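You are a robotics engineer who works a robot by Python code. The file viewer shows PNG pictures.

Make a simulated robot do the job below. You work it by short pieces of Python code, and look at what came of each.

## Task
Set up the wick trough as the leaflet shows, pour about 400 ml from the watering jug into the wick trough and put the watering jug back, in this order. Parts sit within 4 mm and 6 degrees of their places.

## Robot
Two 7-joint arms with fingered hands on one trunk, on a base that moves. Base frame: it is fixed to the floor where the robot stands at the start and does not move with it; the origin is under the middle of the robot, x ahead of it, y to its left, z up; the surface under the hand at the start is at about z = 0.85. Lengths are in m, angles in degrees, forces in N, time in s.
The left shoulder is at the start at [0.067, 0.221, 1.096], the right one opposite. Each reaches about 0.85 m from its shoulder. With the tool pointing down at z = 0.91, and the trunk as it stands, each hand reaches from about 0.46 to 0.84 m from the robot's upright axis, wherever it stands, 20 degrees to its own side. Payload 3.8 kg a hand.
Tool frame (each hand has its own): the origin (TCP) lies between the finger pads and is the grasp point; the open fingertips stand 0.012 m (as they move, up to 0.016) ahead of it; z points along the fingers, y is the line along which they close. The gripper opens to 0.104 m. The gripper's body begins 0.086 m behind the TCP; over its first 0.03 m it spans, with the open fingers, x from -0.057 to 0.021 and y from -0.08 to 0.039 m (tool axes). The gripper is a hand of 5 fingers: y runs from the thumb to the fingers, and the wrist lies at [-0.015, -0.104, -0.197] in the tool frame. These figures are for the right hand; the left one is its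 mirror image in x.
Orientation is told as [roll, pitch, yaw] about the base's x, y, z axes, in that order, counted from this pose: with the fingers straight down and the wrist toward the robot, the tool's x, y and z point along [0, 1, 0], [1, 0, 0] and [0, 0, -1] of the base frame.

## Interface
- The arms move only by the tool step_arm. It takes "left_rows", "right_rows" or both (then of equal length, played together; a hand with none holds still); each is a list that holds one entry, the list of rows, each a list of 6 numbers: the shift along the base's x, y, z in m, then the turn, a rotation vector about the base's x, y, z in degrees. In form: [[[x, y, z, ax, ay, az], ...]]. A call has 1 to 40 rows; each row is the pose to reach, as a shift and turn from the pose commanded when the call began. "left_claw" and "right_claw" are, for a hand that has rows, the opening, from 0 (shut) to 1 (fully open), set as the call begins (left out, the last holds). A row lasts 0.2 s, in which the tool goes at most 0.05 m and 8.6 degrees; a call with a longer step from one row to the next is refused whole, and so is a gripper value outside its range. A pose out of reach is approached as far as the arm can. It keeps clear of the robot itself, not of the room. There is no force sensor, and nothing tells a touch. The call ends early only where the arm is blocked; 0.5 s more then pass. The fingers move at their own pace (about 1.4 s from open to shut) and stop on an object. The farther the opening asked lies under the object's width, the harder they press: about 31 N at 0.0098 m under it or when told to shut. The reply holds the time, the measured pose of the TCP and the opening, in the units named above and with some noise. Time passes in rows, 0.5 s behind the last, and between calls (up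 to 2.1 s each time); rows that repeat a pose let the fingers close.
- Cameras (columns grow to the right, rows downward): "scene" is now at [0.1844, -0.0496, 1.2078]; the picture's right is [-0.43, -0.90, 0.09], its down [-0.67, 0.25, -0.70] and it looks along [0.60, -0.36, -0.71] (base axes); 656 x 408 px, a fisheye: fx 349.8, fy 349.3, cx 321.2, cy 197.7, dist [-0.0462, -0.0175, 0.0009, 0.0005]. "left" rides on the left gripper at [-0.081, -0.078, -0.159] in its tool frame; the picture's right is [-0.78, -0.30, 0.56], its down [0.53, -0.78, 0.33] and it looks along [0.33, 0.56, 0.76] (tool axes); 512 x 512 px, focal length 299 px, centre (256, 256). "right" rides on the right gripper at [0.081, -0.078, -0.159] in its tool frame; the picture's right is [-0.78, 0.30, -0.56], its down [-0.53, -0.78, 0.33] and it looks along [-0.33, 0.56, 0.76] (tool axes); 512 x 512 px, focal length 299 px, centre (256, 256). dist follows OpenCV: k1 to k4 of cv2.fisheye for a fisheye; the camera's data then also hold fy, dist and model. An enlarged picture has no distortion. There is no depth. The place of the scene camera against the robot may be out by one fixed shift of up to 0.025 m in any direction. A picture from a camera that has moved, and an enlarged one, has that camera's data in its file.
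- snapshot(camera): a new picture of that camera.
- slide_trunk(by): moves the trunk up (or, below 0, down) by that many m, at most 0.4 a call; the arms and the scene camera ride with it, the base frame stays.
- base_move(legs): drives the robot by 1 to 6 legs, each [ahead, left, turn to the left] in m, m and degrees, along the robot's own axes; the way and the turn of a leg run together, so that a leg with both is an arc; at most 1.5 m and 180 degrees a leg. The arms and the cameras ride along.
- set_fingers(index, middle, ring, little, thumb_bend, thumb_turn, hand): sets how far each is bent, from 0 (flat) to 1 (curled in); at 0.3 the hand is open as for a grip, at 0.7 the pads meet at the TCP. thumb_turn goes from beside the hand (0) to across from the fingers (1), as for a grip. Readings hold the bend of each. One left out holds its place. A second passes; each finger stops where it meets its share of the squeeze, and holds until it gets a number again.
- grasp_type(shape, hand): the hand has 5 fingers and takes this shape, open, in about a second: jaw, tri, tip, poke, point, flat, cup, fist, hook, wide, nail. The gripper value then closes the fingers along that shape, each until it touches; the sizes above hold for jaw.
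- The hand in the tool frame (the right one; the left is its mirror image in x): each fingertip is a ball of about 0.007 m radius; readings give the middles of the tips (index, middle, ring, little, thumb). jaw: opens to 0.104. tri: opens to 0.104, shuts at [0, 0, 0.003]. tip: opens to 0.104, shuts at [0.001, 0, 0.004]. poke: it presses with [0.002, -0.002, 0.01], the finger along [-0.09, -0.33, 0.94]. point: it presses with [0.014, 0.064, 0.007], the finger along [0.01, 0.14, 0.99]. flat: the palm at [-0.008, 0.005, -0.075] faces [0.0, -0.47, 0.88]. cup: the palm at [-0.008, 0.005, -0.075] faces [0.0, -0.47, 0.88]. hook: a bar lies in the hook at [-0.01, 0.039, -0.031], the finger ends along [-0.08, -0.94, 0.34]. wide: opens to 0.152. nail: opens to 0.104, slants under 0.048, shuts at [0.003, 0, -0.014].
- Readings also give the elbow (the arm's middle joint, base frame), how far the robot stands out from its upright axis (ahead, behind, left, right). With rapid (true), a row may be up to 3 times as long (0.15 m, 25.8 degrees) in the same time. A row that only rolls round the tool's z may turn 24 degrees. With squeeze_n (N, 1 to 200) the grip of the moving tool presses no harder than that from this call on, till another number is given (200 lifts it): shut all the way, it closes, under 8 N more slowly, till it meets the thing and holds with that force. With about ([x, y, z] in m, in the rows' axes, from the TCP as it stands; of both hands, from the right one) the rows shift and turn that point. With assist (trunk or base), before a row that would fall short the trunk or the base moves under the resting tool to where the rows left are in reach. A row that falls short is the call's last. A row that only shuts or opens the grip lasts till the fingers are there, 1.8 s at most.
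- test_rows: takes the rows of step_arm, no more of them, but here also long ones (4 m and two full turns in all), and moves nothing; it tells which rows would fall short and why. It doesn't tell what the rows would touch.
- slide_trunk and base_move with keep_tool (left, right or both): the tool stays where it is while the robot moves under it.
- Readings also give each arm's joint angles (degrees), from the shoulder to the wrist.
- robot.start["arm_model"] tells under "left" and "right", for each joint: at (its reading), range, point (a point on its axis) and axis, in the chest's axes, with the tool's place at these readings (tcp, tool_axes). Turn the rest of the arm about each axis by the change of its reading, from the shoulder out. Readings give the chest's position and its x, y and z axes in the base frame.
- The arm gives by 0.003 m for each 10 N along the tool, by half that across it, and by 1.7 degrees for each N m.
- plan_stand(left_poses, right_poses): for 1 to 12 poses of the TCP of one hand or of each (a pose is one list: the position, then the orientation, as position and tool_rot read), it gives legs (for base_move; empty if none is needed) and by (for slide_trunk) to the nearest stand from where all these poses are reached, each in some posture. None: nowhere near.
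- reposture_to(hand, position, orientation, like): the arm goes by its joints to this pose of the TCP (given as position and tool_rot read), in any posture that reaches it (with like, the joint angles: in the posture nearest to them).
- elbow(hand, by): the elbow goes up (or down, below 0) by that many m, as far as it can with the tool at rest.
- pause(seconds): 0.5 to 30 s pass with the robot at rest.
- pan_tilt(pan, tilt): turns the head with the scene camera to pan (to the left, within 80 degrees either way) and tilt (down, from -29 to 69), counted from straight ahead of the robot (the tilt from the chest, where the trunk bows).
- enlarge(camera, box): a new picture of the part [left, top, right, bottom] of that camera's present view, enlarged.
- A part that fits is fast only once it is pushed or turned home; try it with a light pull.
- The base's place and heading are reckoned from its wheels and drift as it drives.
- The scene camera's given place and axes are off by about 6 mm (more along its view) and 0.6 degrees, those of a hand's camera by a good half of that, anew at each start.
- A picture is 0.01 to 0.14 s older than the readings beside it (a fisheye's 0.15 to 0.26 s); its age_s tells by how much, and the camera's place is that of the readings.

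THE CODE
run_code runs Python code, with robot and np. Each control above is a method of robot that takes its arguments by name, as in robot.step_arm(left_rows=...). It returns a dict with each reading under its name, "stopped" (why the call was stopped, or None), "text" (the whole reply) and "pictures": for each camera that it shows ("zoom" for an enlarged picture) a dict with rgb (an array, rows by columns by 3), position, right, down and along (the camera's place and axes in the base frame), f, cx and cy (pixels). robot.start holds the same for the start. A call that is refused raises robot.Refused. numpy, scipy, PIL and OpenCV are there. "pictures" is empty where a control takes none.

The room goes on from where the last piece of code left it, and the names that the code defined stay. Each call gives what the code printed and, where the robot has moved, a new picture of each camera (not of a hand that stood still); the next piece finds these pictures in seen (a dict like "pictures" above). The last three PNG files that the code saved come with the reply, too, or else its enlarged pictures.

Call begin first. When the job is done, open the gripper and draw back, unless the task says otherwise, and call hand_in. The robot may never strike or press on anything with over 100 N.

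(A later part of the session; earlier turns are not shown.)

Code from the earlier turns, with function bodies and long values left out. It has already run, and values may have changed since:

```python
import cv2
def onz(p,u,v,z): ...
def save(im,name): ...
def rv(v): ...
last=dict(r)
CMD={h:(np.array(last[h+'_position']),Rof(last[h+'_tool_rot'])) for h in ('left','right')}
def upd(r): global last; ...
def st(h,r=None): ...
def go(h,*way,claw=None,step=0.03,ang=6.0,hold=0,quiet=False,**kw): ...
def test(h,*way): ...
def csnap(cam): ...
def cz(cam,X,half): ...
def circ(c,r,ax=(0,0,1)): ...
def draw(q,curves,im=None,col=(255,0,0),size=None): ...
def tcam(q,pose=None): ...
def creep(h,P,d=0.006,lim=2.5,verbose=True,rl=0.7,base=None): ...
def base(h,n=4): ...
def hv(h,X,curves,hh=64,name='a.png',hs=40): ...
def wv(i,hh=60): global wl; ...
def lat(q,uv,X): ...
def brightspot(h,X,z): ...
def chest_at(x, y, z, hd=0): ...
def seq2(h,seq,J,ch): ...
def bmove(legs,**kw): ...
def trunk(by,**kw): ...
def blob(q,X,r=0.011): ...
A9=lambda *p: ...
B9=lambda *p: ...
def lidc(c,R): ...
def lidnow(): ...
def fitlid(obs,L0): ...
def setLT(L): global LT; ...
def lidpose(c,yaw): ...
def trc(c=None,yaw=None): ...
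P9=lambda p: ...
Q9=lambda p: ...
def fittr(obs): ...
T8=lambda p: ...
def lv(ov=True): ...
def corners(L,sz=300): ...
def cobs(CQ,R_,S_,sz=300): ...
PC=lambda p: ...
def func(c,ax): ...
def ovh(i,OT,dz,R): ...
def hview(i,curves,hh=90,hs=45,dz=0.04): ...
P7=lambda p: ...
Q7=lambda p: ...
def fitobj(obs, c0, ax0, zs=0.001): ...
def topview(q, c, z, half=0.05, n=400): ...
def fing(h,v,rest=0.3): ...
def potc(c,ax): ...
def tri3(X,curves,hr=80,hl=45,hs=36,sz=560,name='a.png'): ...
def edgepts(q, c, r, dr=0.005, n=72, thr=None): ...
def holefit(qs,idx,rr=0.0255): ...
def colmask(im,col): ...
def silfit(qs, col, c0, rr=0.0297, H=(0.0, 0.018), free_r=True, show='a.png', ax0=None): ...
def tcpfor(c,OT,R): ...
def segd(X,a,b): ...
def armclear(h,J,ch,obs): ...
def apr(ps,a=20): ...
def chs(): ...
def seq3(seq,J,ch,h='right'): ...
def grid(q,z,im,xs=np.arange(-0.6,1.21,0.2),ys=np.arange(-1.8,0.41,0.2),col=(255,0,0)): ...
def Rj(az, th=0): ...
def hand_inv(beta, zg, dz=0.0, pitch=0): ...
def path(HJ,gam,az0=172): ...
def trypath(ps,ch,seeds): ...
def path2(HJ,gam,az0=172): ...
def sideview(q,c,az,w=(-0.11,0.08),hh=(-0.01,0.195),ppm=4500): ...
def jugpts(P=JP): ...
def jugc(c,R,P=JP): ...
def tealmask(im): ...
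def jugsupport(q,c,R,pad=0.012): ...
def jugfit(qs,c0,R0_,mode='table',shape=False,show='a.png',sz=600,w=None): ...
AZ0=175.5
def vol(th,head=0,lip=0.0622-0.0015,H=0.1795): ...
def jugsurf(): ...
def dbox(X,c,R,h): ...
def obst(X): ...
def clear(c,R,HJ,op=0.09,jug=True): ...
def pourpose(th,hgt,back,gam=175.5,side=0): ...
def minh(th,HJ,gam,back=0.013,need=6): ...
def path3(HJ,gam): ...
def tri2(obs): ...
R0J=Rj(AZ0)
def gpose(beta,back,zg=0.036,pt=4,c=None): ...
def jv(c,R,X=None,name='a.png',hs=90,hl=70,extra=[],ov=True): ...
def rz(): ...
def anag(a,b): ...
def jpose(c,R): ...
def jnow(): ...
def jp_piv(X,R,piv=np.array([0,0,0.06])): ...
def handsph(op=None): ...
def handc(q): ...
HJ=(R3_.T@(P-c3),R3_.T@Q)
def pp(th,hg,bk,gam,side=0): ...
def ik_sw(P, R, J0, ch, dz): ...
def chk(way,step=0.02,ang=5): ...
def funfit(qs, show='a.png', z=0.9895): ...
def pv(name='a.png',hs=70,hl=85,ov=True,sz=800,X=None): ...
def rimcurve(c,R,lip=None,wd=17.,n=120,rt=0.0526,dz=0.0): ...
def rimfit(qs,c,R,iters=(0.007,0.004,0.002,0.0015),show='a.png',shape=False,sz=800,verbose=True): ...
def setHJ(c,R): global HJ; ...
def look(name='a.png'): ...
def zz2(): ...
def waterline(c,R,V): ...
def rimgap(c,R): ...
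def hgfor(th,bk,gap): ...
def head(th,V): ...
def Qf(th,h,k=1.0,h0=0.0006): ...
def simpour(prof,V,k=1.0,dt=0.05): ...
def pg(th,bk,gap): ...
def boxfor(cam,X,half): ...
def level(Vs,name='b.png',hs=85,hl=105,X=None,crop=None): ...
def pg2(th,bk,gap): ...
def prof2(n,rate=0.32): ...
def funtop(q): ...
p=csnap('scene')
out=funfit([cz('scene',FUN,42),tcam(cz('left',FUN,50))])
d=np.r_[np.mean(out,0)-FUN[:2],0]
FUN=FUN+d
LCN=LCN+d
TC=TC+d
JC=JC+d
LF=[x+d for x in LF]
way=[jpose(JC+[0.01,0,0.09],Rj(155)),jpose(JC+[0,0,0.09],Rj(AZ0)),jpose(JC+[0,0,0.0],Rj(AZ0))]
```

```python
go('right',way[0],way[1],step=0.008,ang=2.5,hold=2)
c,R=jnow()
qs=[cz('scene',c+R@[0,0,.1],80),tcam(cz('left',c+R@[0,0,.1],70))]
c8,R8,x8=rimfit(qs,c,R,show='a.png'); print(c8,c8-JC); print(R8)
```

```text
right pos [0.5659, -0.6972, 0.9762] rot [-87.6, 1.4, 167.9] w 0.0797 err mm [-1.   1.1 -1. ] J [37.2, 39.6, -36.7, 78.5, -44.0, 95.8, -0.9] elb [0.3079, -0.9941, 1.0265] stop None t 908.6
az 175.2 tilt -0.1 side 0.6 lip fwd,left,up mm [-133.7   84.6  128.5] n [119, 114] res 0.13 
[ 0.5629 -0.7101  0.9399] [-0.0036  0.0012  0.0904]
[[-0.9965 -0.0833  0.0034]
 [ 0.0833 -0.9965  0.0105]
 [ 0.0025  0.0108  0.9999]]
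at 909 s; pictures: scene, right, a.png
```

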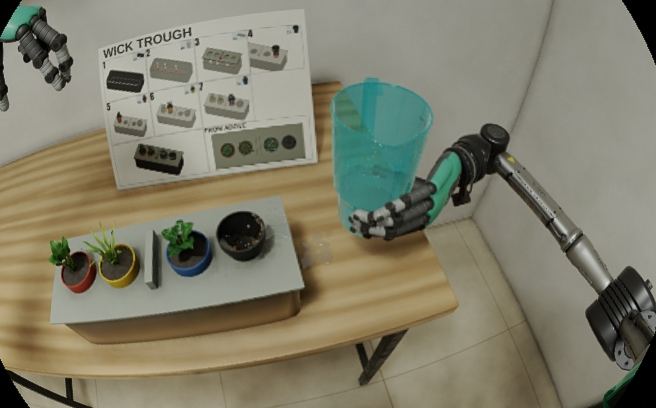

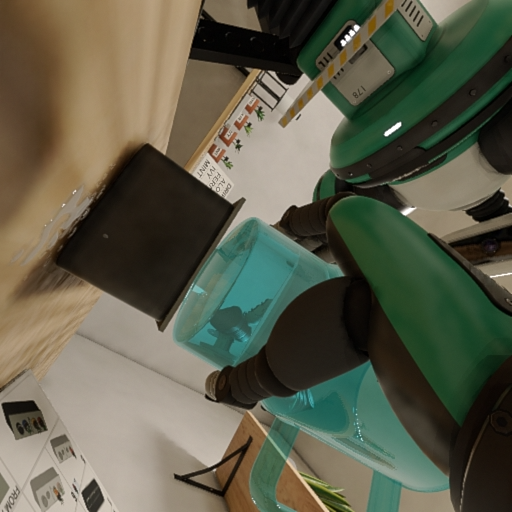

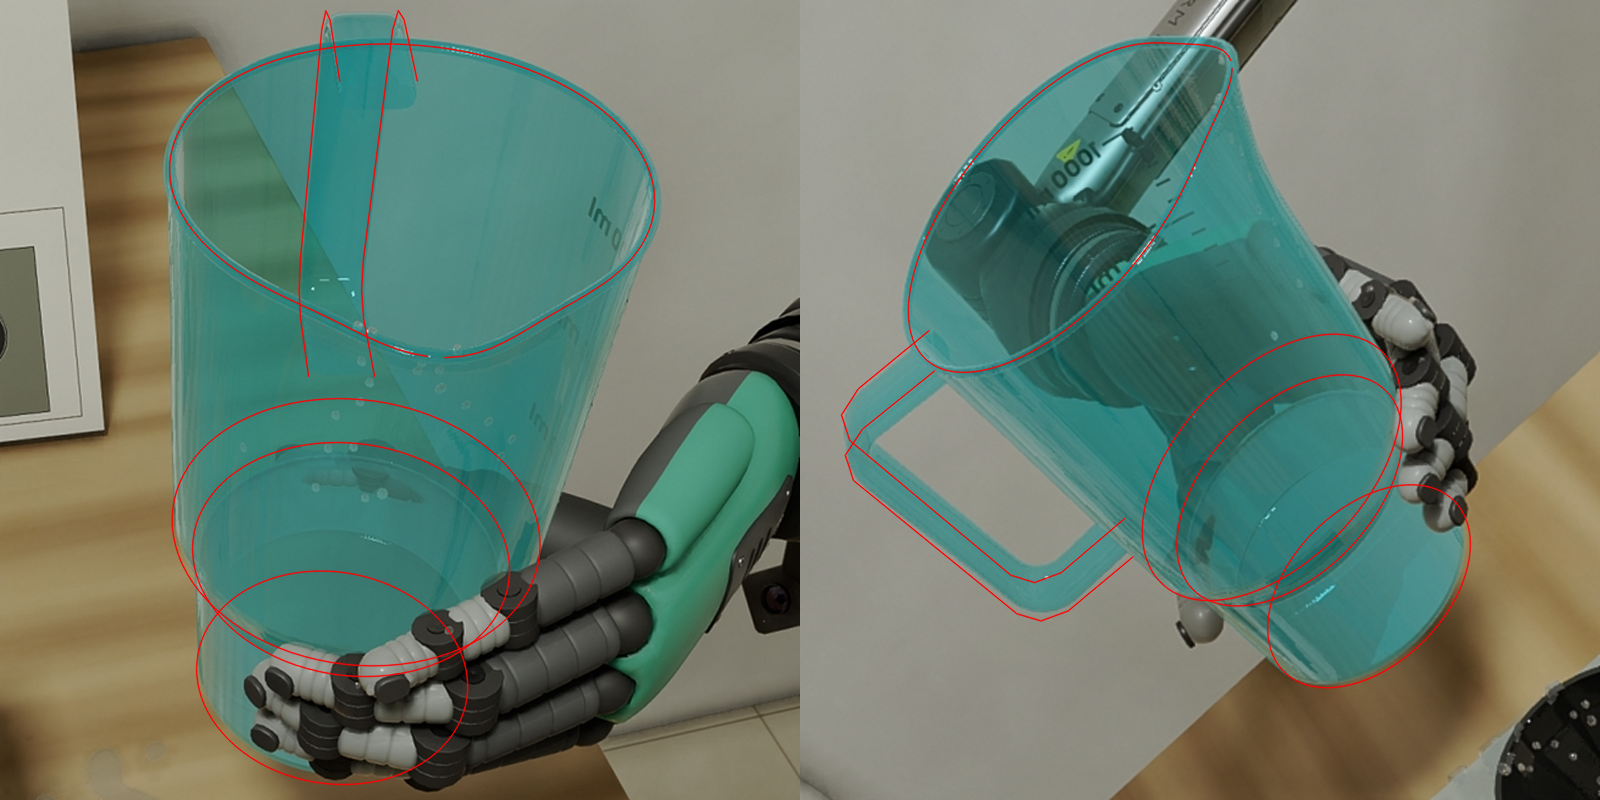

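```python
setHJ(c8,R8)
way=[jpose(JC+[0,0,0.085],Rj(AZ0)),jpose(JC+[0,0,0.02],Rj(AZ0))]
print(chk(way))
r=test('right',*way,jpose(JC+[0,0,-0.004],Rj(AZ0)))
if 'every row' in r['text']:
    go('right',*way,step=0.006,ang=1.5,hold=2)
    c,R=jnow()
    qs=[cz('scene',c+R@[0,0,.1],75),tcam(cz('left',c+R@[0,0,.1],65))]
    c9,R9,x9=rimfit(qs,c,R,show='a.png'); print(c9,c9-JC); print(R9)
    q=tcam(csnap('right')); save(draw(q,jugc(c9,R9)+[circ(JC,0.041)],cv2.resize(q['rgb'],(900,900),interpolation=cv2.INTER_CUBIC)),'b.png')
```

```text
{'table': (20, 'jug')}
every row is in reach
right fingertips at the last pose, as now bent (base frame): [[0.53, -0.688, 0.875], [0.529, -0.686, 0.892], [0.522, -0.69, 0.908], [0.507, -0.707, 0.923], [0.617, -0.706, 0.882]]
right pos [0.5705, -0.7003, 0.9062] rot [-88.2, 1.6, 168.3] w 0.0806 err mm [ 0.1 -0.4 -0.7] J [37.7, 33.8, -40.1, 64.3, -48.3, 100.3, -11.9] elb [0.3172, -0.9712, 1.0155] stop None t 911.7
az 178.3 tilt 0.8 side -0.2 lip fwd,left,up mm [-143.1   86.1   55.7] n [118, 115] res 0.16 
[ 0.5694 -0.7133  0.8681] [ 0.0029 -0.002   0.0186]
[[-0.9995 -0.0294 -0.0146]
 [ 0.0295 -0.9996 -0.0033]
 [-0.0145 -0.0037  0.9999]]
at 912 s; pictures: scene, right, a.png, b.png
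```

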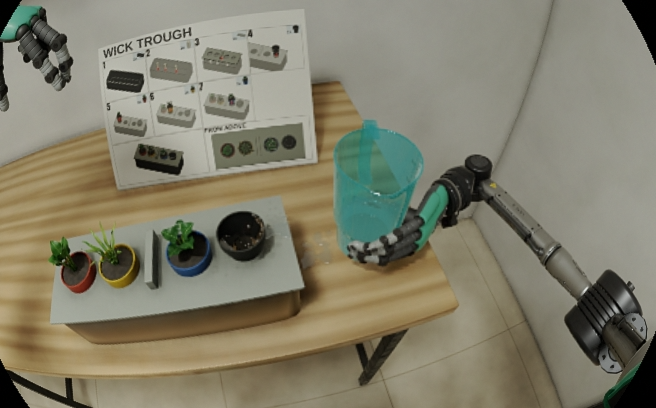

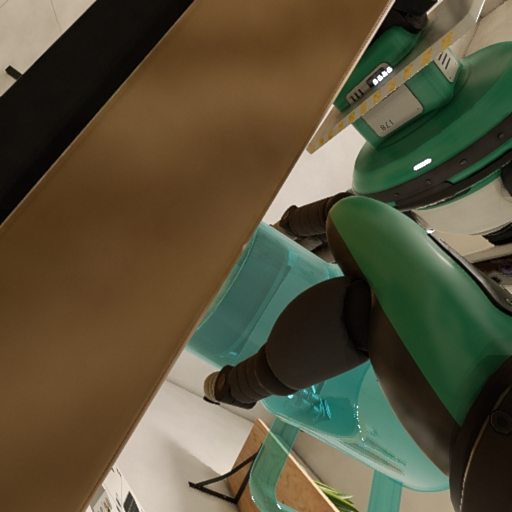

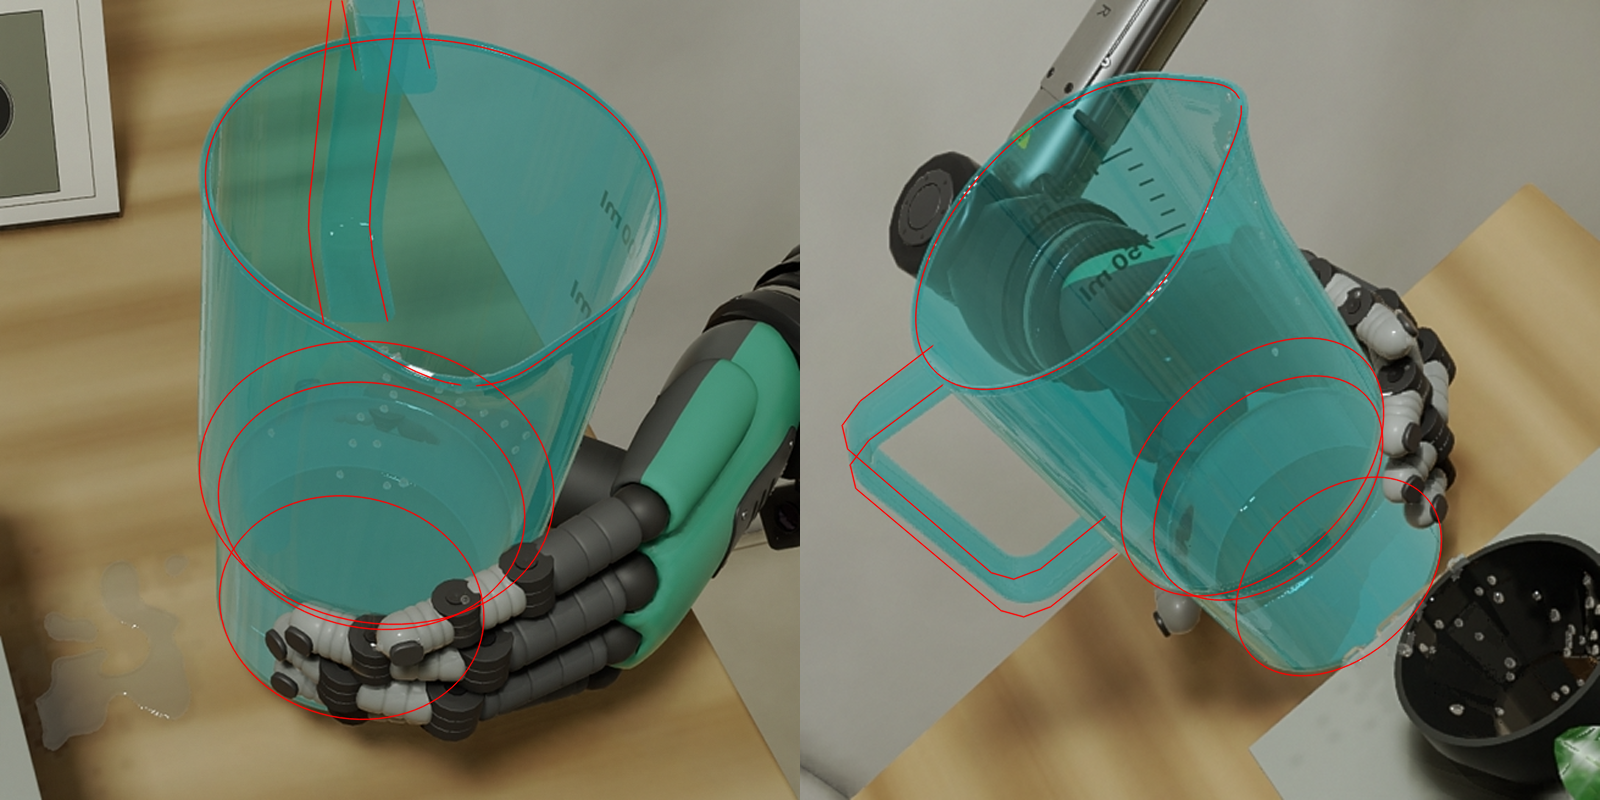

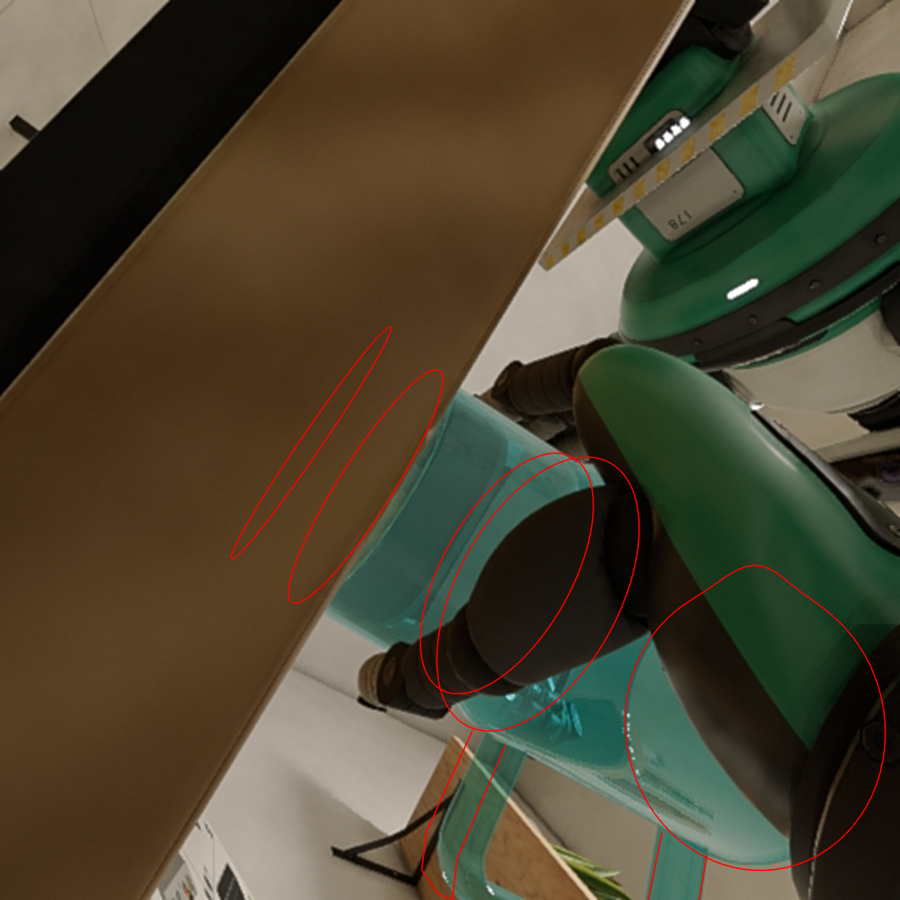

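```python
P,Q=jpose(JC+[-0.0015,0.001,0.008],Rj(AZ0,-0.3))
go('right',(P,Q),step=0.003,ang=1,hold=2)
for i in range(3): go('right',(P,Q),quiet=True)
b0=base('right',3); print(b0)
ok=creep('right',P-[0,0,0.012],d=0.0015,lim=2.5,rl=0.7,base=b0)
st('right'); print(jnow()[0]-JC)
```

```text
right pos [0.5688, -0.6994, 0.8946] rot [-88.2, 0.9, 168.5] w 0.0807 err mm [-0.3 -0.4 -0.3] J [37.7, 32.8, -40.6, 61.9, -48.7, 101.0, -13.4] elb [0.3188, -0.9656, 1.0122] stop None t 913.2
[-0.0002 -0.0004 -0.0002  0.0001 -0.0009 -0.0011  0.0654  0.2386  0.1675]
   [ 0.5691 -0.699   0.8934] de [ 0.1  0.7 -0.4] dr [-0.04 -0.03 -0.05] w 0.0807
   [ 0.5691 -0.699   0.8919] de [ 0.1  0.6 -0.9] dr [-0.02 -0.04 -0.04] w 0.0807
   [ 0.5691 -0.699   0.8904] de [-0.6  1.1  1. ] dr [-0.01 -0.13 -0.07] w 0.0807
   [ 0.5691 -0.699   0.8889] de [ 0.2  0.9 -1. ] dr [ 0.05  0.03 -0.04] w 0.0807
   [ 0.5691 -0.699   0.8874] de [ 0.   1.  -0.1] dr [ 0.09 -0.06 -0.11] w 0.0807
   [ 0.5691 -0.699   0.8859] de [1.  0.1 0.1] dr [ 0.04 -0.06 -0.05] w 0.0807
   [ 0.5691 -0.699   0.8844] de [0.3 0.2 0.9] dr [-0.05 -0.08 -0.06] w 0.0807
   [ 0.5691 -0.699   0.8829] de [0.2 0.7 2. ] dr [ 0.03 -0.11 -0.09] w 0.0808
right pos [0.5693, -0.6991, 0.8845] rot [-88.2, 1.1, 168.4] w 0.0808 err mm [ 0.2 -0.1  1.6] J [38.1, 31.6, -41.2, 59.3, -49.5, 101.5, -15.0] elb [0.3217, -0.9593, 1.0091] stop None t 918.5
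[-0.0015  0.001  -0.004 ]
at 919 s; pictures: scene, right
```

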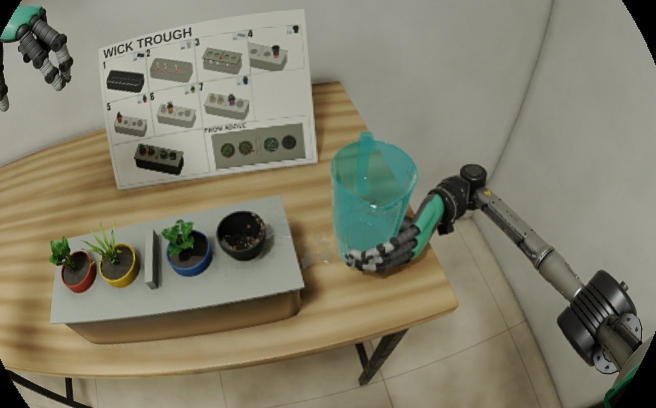

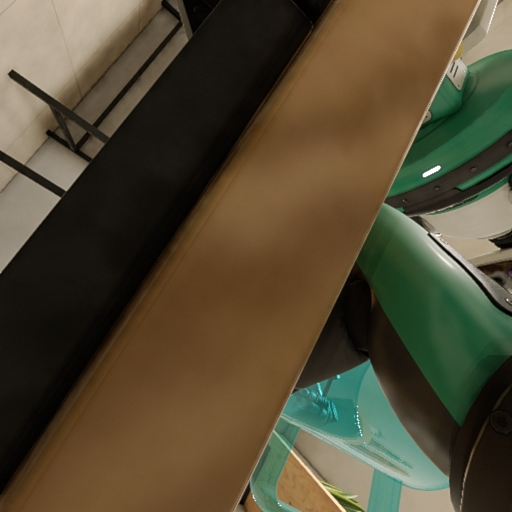

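```python
P,Q=CMD['right']
go('right',(P+[0,0,0.0008],Q),hold=2)
go('right',(CMD['right'][0],Q),claw=0.62,hold=4)
go('right',(CMD['right'][0],Q),claw=0.95,hold=5)
print(last['right_width'])
c,R=JC,Rj(AZ0)
qs=[cz('scene',c+R@[0,0,.1],75),tcam(cz('left',c+R@[0,0,.1],65))]
c10,R10,x10=rimfit(qs,c,R,show='a.png'); print(c10,c10-JC); print(R10)
print(R0J, Rj(AZ0))
print('now',CMD['right']); print('g0',gpose(8,0))
```

```text
right pos [0.5695, -0.7, 0.8844] rot [-88.0, 1.2, 168.3] w 0.081 err mm [ 0.4 -1.   0.7] J [38.0, 31.8, -41.2, 59.7, -49.5, 101.3, -14.9] elb [0.3198, -0.961, 1.0088] stop None t 919.3
right pos [0.5688, -0.6989, 0.8837] rot [-88.1, 1.4, 168.3] w 0.0947 err mm [-0.3  0.1 -0. ] J [37.9, 31.7, -41.2, 59.5, -49.6, 101.4, -15.3] elb [0.3198, -0.961, 1.0088] stop None t 921.6
right pos [0.5684, -0.6986, 0.8838] rot [-88.2, 1.1, 168.3] w 0.1449 err mm [-0.7  0.4  0.1] J [37.9, 31.7, -41.2, 59.4, -49.5, 101.5, -15.1] elb [0.3198, -0.961, 1.0088] stop None t 923.6
0.1449
az 174.3 tilt 0.1 side 0.2 lip fwd,left,up mm [-131.7   83.1   36.4] n [120, 113] res 0.15 
[ 0.564  -0.7073  0.848 ] [-0.0025  0.004  -0.0015]
[[-0.9951 -0.0991 -0.0013]
 [ 0.0991 -0.9951  0.0033]
 [-0.0017  0.0031  1.    ]]
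[[-0.9969 -0.0785  0.    ]
 [ 0.0785 -0.9969  0.    ]
 [ 0.      0.      1.    ]] [[-0.9969 -0.0785  0.    ]
 [ 0.0785 -0.9969  0.    ]
 [ 0.      0.      1.    ]]
now (array([ 0.5691, -0.699 ,  0.8837]), array([[ 0.0162, -0.9787,  0.2045],
       [-0.0359,  0.2038,  0.9783],
       [-0.9992, -0.0232, -0.0318]]))
g0 (array([ 0.5691, -0.6997,  0.8847]), array([[-0.0151, -0.9763,  0.2159],
       [-0.0681,  0.2164,  0.9739],
       [-0.9976,  0.    , -0.0698]]))
at 924 s; pictures: scene, right, a.png
```

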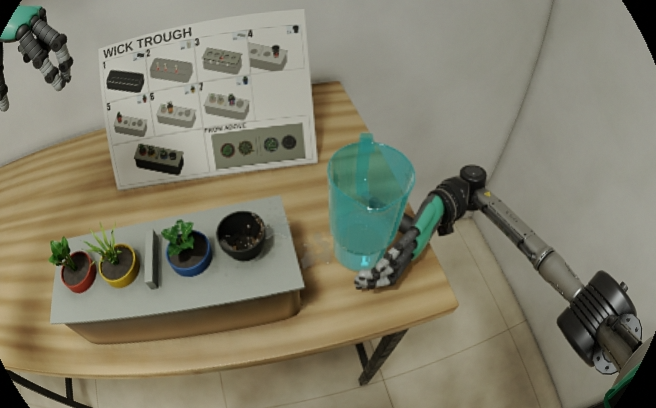

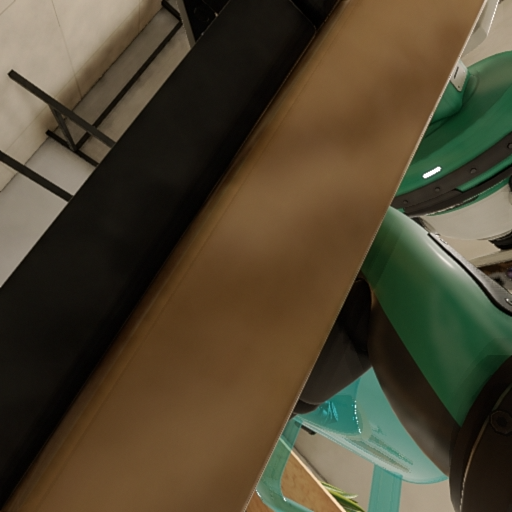

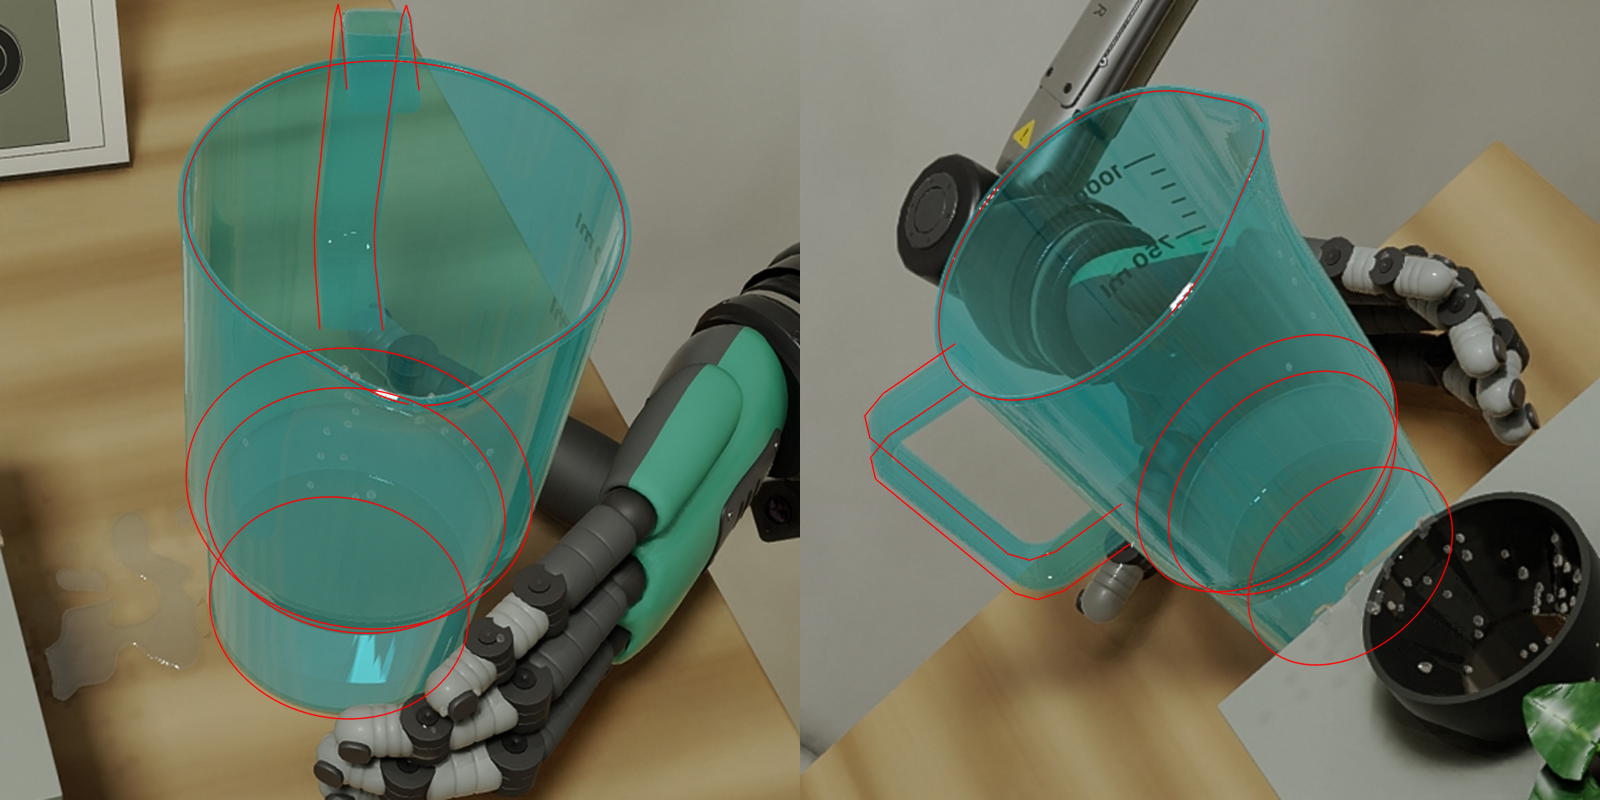

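```python
P,Q=CMD['right']
go('right',(P+[0,0,0.001],Q),claw=0.62,hold=4)
go('right',(CMD['right'][0],Q),claw=0.0,hold=5,squeeze_n=20)
print(last['right_width'])
c,R=c10,R10
qs=[cz('scene',c+R@[0,0,.1],75),tcam(cz('left',c+R@[0,0,.1],65))]
c11,R11,x11=rimfit(qs,c,R,show='a.png'); print(c11,c11-JC, c11+R11@[0,0,.18]-JC); print(R11)
```

```text
right pos [0.5691, -0.6994, 0.8839] rot [-88.2, 1.1, 168.3] w 0.0894 err mm [ 0.  -0.4 -0.8] J [37.9, 31.8, -41.2, 59.7, -49.4, 101.4, -14.9] elb [0.3198, -0.961, 1.0088] stop None t 925.1
right pos [0.5692, -0.6992, 0.8839] rot [-88.2, 1.2, 168.3] w 0.0846 err mm [ 0.1 -0.2 -0.8] J [37.9, 31.8, -41.2, 59.7, -49.4, 101.4, -15.0] elb [0.3198, -0.961, 1.0088] stop None t 926.4
0.0846
az 176.7 tilt 0.1 side 0.2 lip fwd,left,up mm [-134.5   79.4   36.4] n [118, 115] res 0.15 
[ 0.5687 -0.7055  0.848 ] [ 0.0022  0.0058 -0.0015] [0.0021 0.0065 0.1785]
[[-0.9984 -0.0569 -0.001 ]
 [ 0.0569 -0.9984  0.0036]
 [-0.0012  0.0036  1.    ]]
at 926 s; pictures: scene, right, a.png
```

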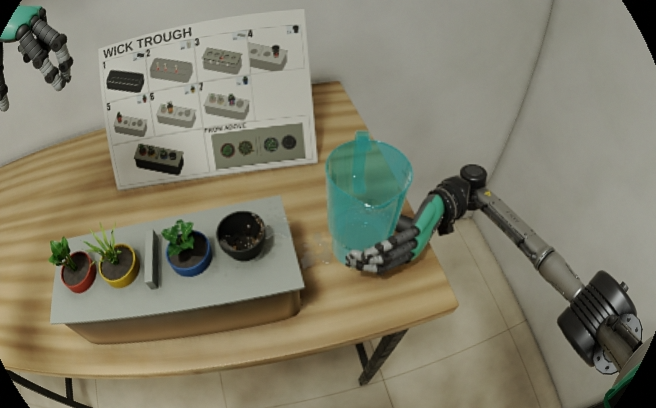

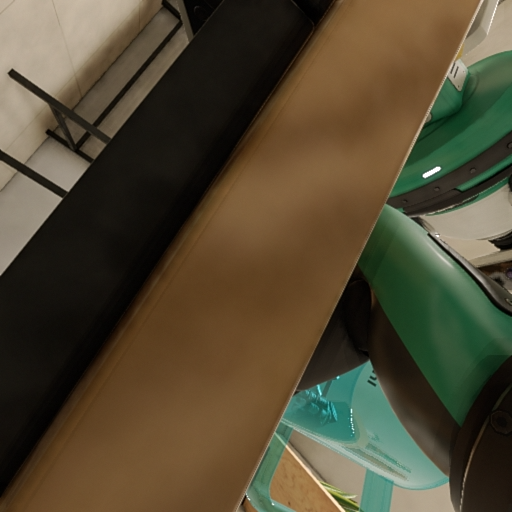

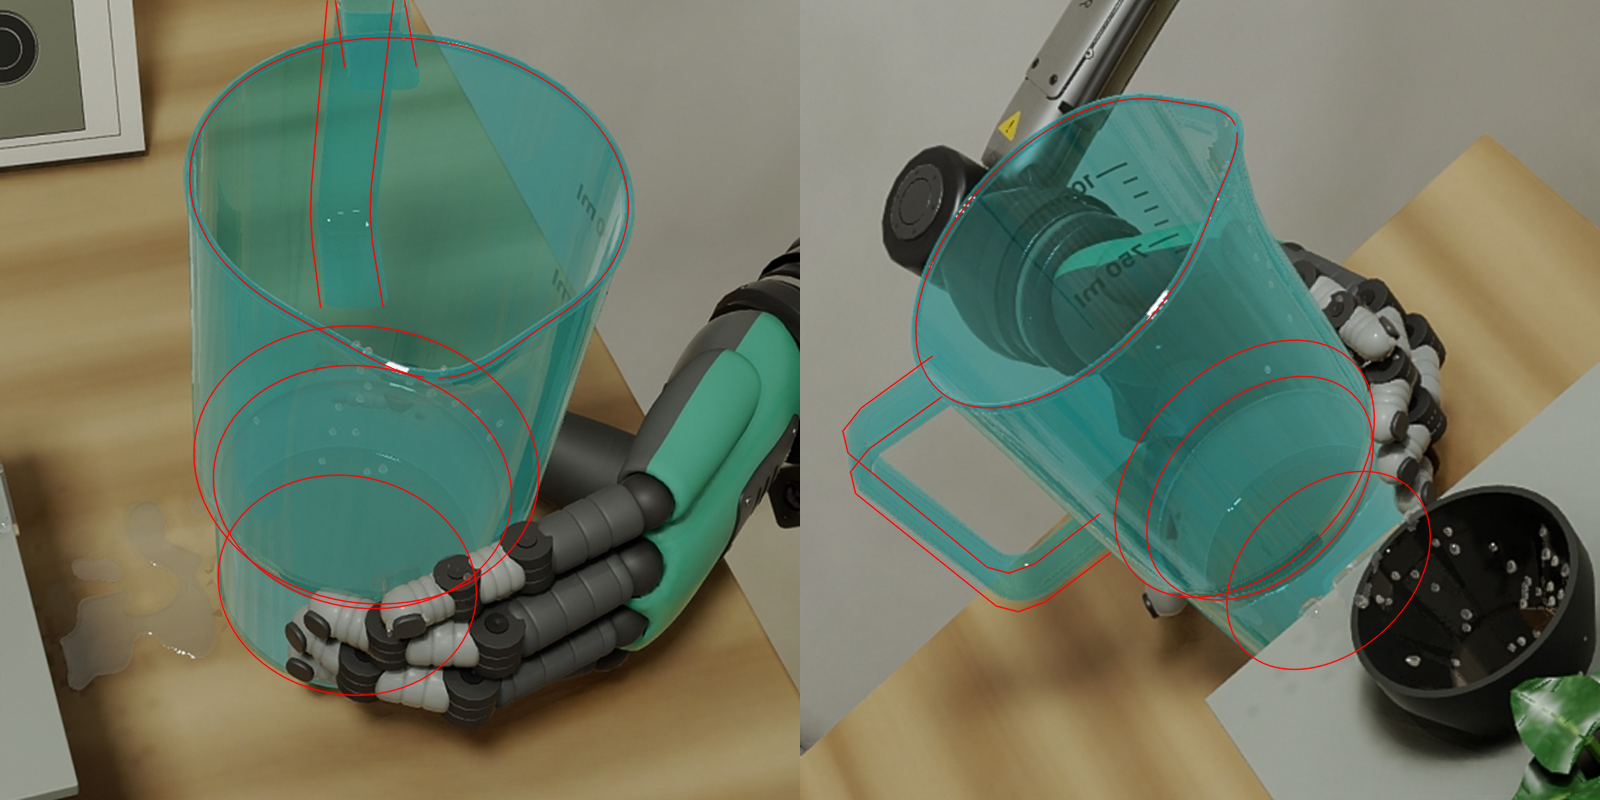

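```python
P,Q=CMD['right']
go('right',(P+[0,0,0.002],Q),(P+[-0.0012,-0.0068,0.002],Q),(P+[-0.0012,-0.0068,0.0],Q),step=0.0015,hold=2)
c,R=JC,Rj(AZ0)
qs=[cz('scene',c+R@[0,0,.1],75),tcam(cz('left',c+R@[0,0,.1],65))]
c12,R12,_=rimfit(qs,c,R,show=None); print(c12-JC, c12+R12@[0,0,.18]-JC)
for cl in (0.57,0.62,0.72,0.95):
    go('right',CMD['right'],claw=cl,hold=3,quiet=True); print(cl,last['right_width'])
qs=[cz('scene',c+R@[0,0,.1],75),tcam(cz('left',c+R@[0,0,.1],65))]
c13,R13,_=rimfit(qs,c,R,show='a.png'); print(c13-JC, c13+R13@[0,0,.18]-JC)
```

```text
right pos [0.5681, -0.7062, 0.8847] rot [-88.3, 1.2, 168.4] w 0.0842 err mm [ 0.2 -0.4 -0. ] J [37.7, 32.5, -40.9, 59.6, -49.1, 102.2, -15.4] elb [0.3196, -0.9663, 1.0124] stop None t 928.7
az 176.5 tilt -0.5 side 0.8 lip fwd,left,up mm [-140.1   81.8   37.4] n [120, 114] res 0.15 
[ 0.0007 -0.0023 -0.0012] [0.0025 0.0001 0.1788]
0.57 0.0873
0.62 0.0891
0.72 0.1061
0.95 0.1453
az 173.4 tilt 0.1 side 0.2 lip fwd,left,up mm [-135.9   79.2   36.5] n [120, 116] res 0.15 
[ 0.0027  0.0011 -0.0015] [0.0026 0.0018 0.1785]
at 935 s; pictures: scene, right, a.png
```

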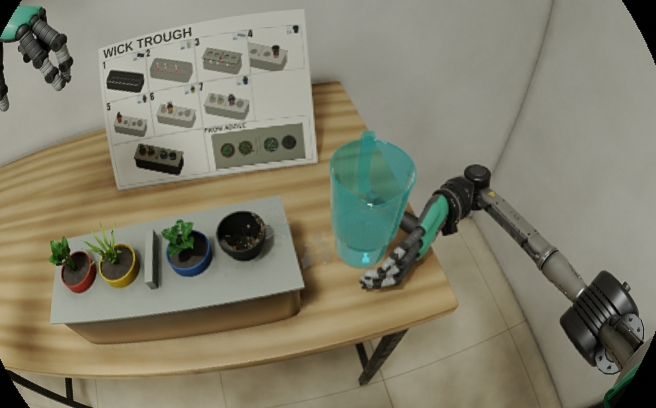

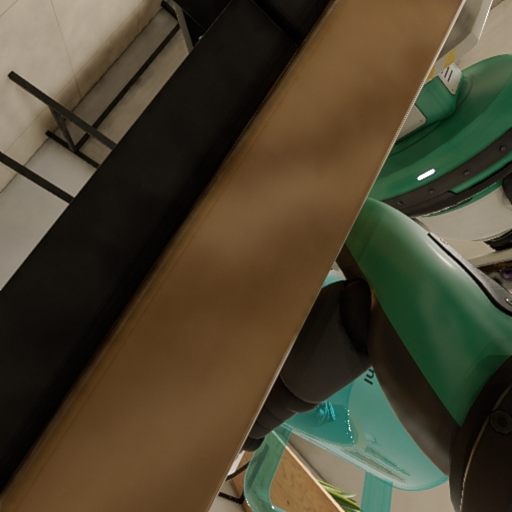

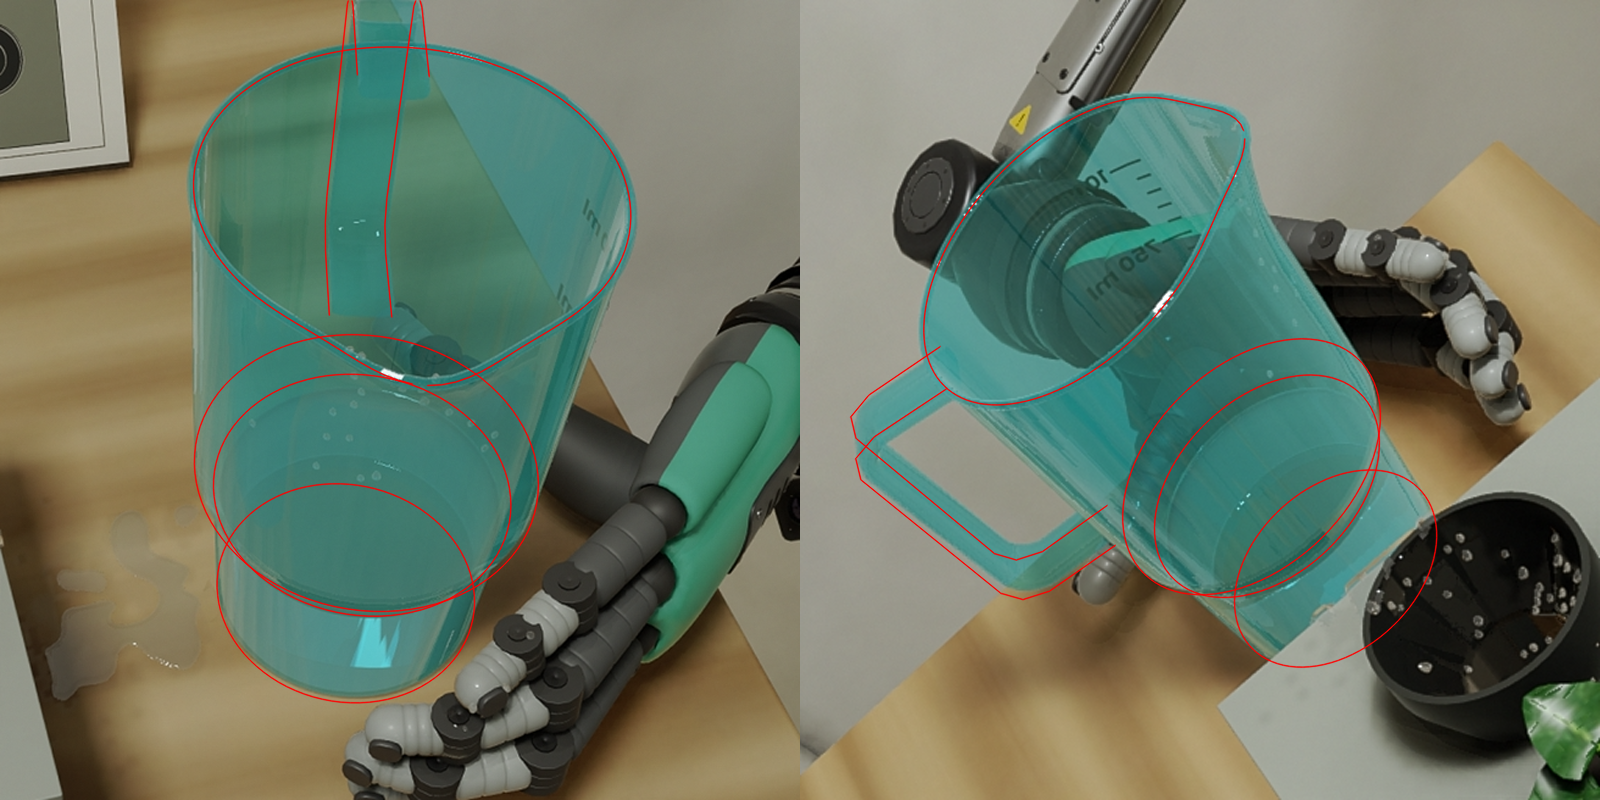

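```python
way=[gpose(8,0.02),gpose(10,0.045),gpose(16,0.08),gpose(22,0.13)]
for w in way: print(w[0])
r=test('right',*way)
if 'every row' in r['text']:
    go('right',*way,step=0.008,ang=2)
```

```text
[ 0.5648 -0.7192  0.8861]
[ 0.5583 -0.7432  0.8878]
[ 0.5427 -0.7749  0.8902]
[ 0.514  -0.8167  0.8937]
every row is in reach
right fingertips at the last pose, as now bent (base frame): [[0.439, -0.793, 0.888], [0.439, -0.79, 0.905], [0.437, -0.792, 0.921], [0.434, -0.811, 0.94], [0.581, -0.863, 0.894]]
right pos [0.5152, -0.8168, 0.8942] rot [-85.8, -0.2, 153.5] w 0.1453 err mm [ 1.2 -0.1  0.5] J [13.7, 56.0, -28.4, 81.5, -36.2, 90.8, -16.4] elb [0.2132, -1.0598, 1.0438] stop None t 938.7
at 939 s; pictures: scene, right
```

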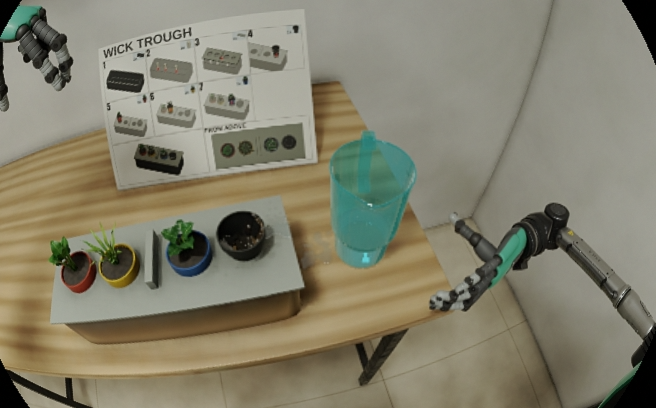

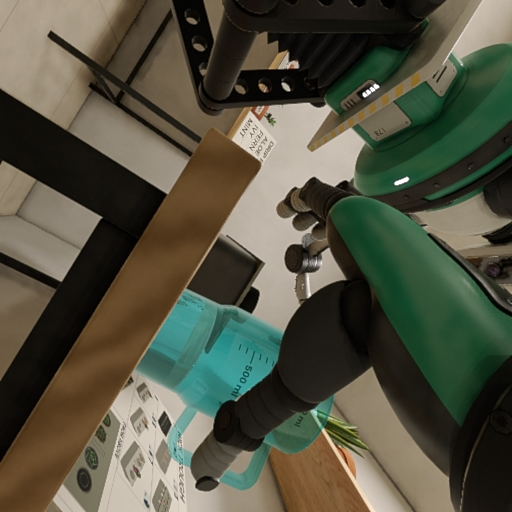

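```python
P,Q=CMD['right']
Q2=rv([0,0,12])@Q
way=[(P+[0,-0.02,0.03],Q),(P+[0.0,-0.04,0.088],Q)]
r=test('right',*way)
if 'every row' in r['text']:
    go('right',*way,step=0.015,ang=3)
q=tcam(cz('right',JC+[0,0,0.08],110)); print(q['position'])
v=c13-q['position']; az=np.degrees(np.arctan2(v[1],v[0]))+90; print(az)
im=sideview(q,np.r_[c13[:2],0.8495],az,w=(-0.08,0.08),ppm=5000); save(im,'a.png')
save(q['rgb'],'b.png')
```

```text
every row is in reach
right fingertips at the last pose, as now bent (base frame): [[0.439, -0.833, 0.976], [0.439, -0.83, 0.993], [0.437, -0.832, 1.009], [0.434, -0.851, 1.028], [0.581, -0.903, 0.982]]
right pos [0.515, -0.8575, 0.9808] rot [-85.8, -0.2, 153.5] w 0.1453 err mm [ 1.  -0.8 -0.9] J [11.2, 67.5, -21.0, 88.8, -26.5, 92.8, -10.6] elb [0.2021, -1.0907, 1.0978] stop None t 940.7
[ 0.5117 -1.0329  0.9165]
169.88576592988088
at 941 s; pictures: scene, right, a.png, b.png
```

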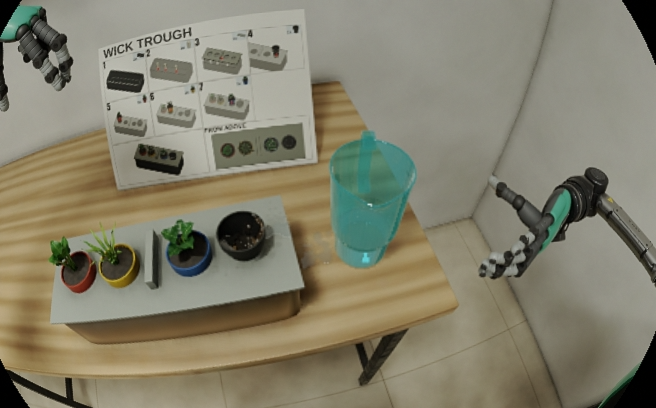

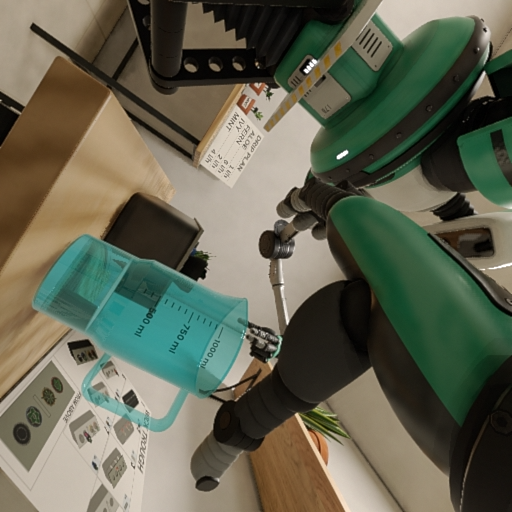

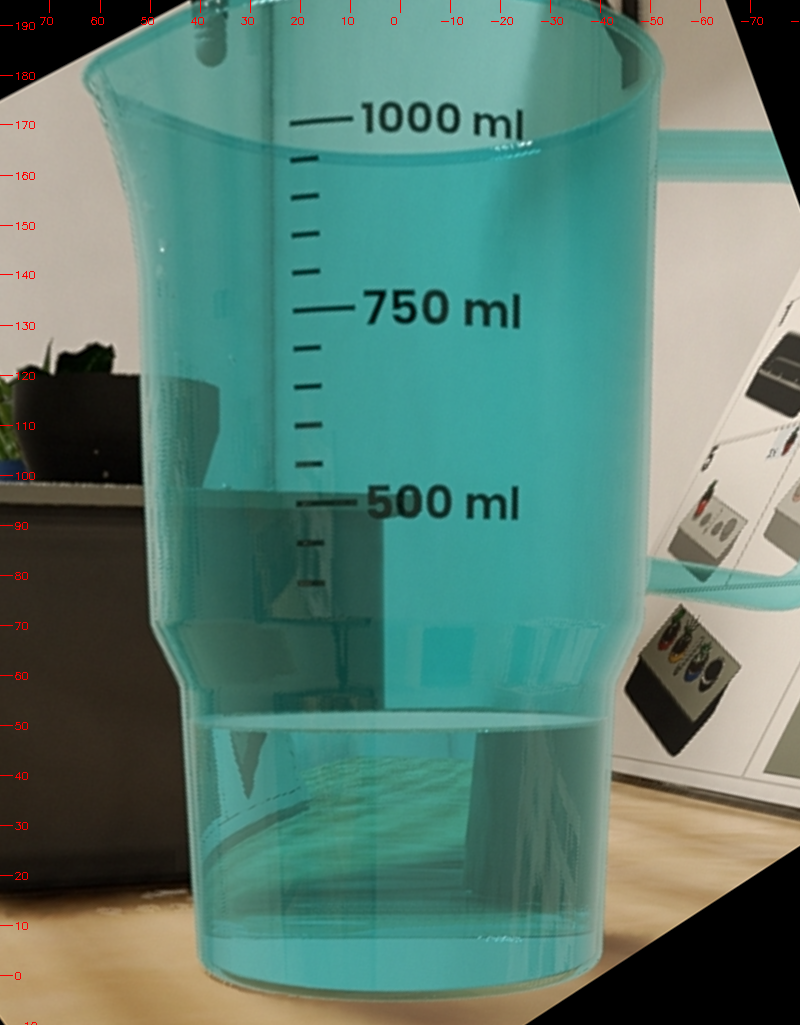

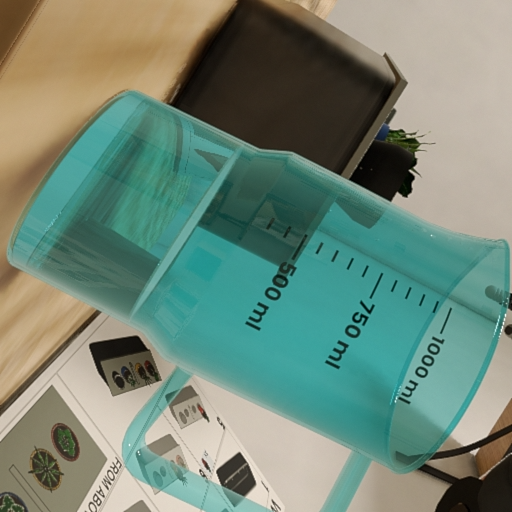

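```python
upd(robot.pause(seconds=2))
q1=cz('scene',LCN+[0,0,0.02],150); save(cv2.resize(q1['rgb'],(1000,1000),interpolation=cv2.INTER_CUBIC),'a.png')
q2=cz('scene',np.mean(LF,0),120); save(cv2.resize(q2['rgb'],(1000,1000),interpolation=cv2.INTER_CUBIC),'b.png')
q3=tcam(cz('left',LCN+[0,0,0.02],150)); save(cv2.resize(q3['rgb'],(1000,1000),interpolation=cv2.INTER_CUBIC),'c.png')
c,R=JC,Rj(AZ0)
qs=[cz('scene',c+R@[0,0,.1],75),tcam(cz('left',c+R@[0,0,.1],65))]
c14,R14,_=rimfit(qs,c,R,show=None); print((c14-JC)*1000)
st('left'); st('right')
```

```text
az 173.3 tilt -0.0 side 0.1 lip fwd,left,up mm [-135.9   79.    36.3] n [120, 117] res 0.08 
[ 2.6611  1.3359 -1.6715]
left pos [0.567, -0.3044, 1.1998] rot [0.1, -0.1, -85.2] w 0.0964 err mm [ 0.3 -0.2  0.2] J [92.2, 66.2, -56.1, 88.3, 121.4, -101.1, -51.2] elb [0.3024, -0.1273, 1.2236] stop None t 942.7
right pos [0.5151, -0.8574, 0.9806] rot [-85.8, -0.2, 153.5] w 0.1453 err mm [ 1.1 -0.7 -1.1] J [11.2, 67.5, -21.0, 88.7, -26.5, 92.9, -10.7] elb [0.2021, -1.0907, 1.0978] stop None t 942.7
at 943 s; pictures: scene, a.png, b.png, c.png
```

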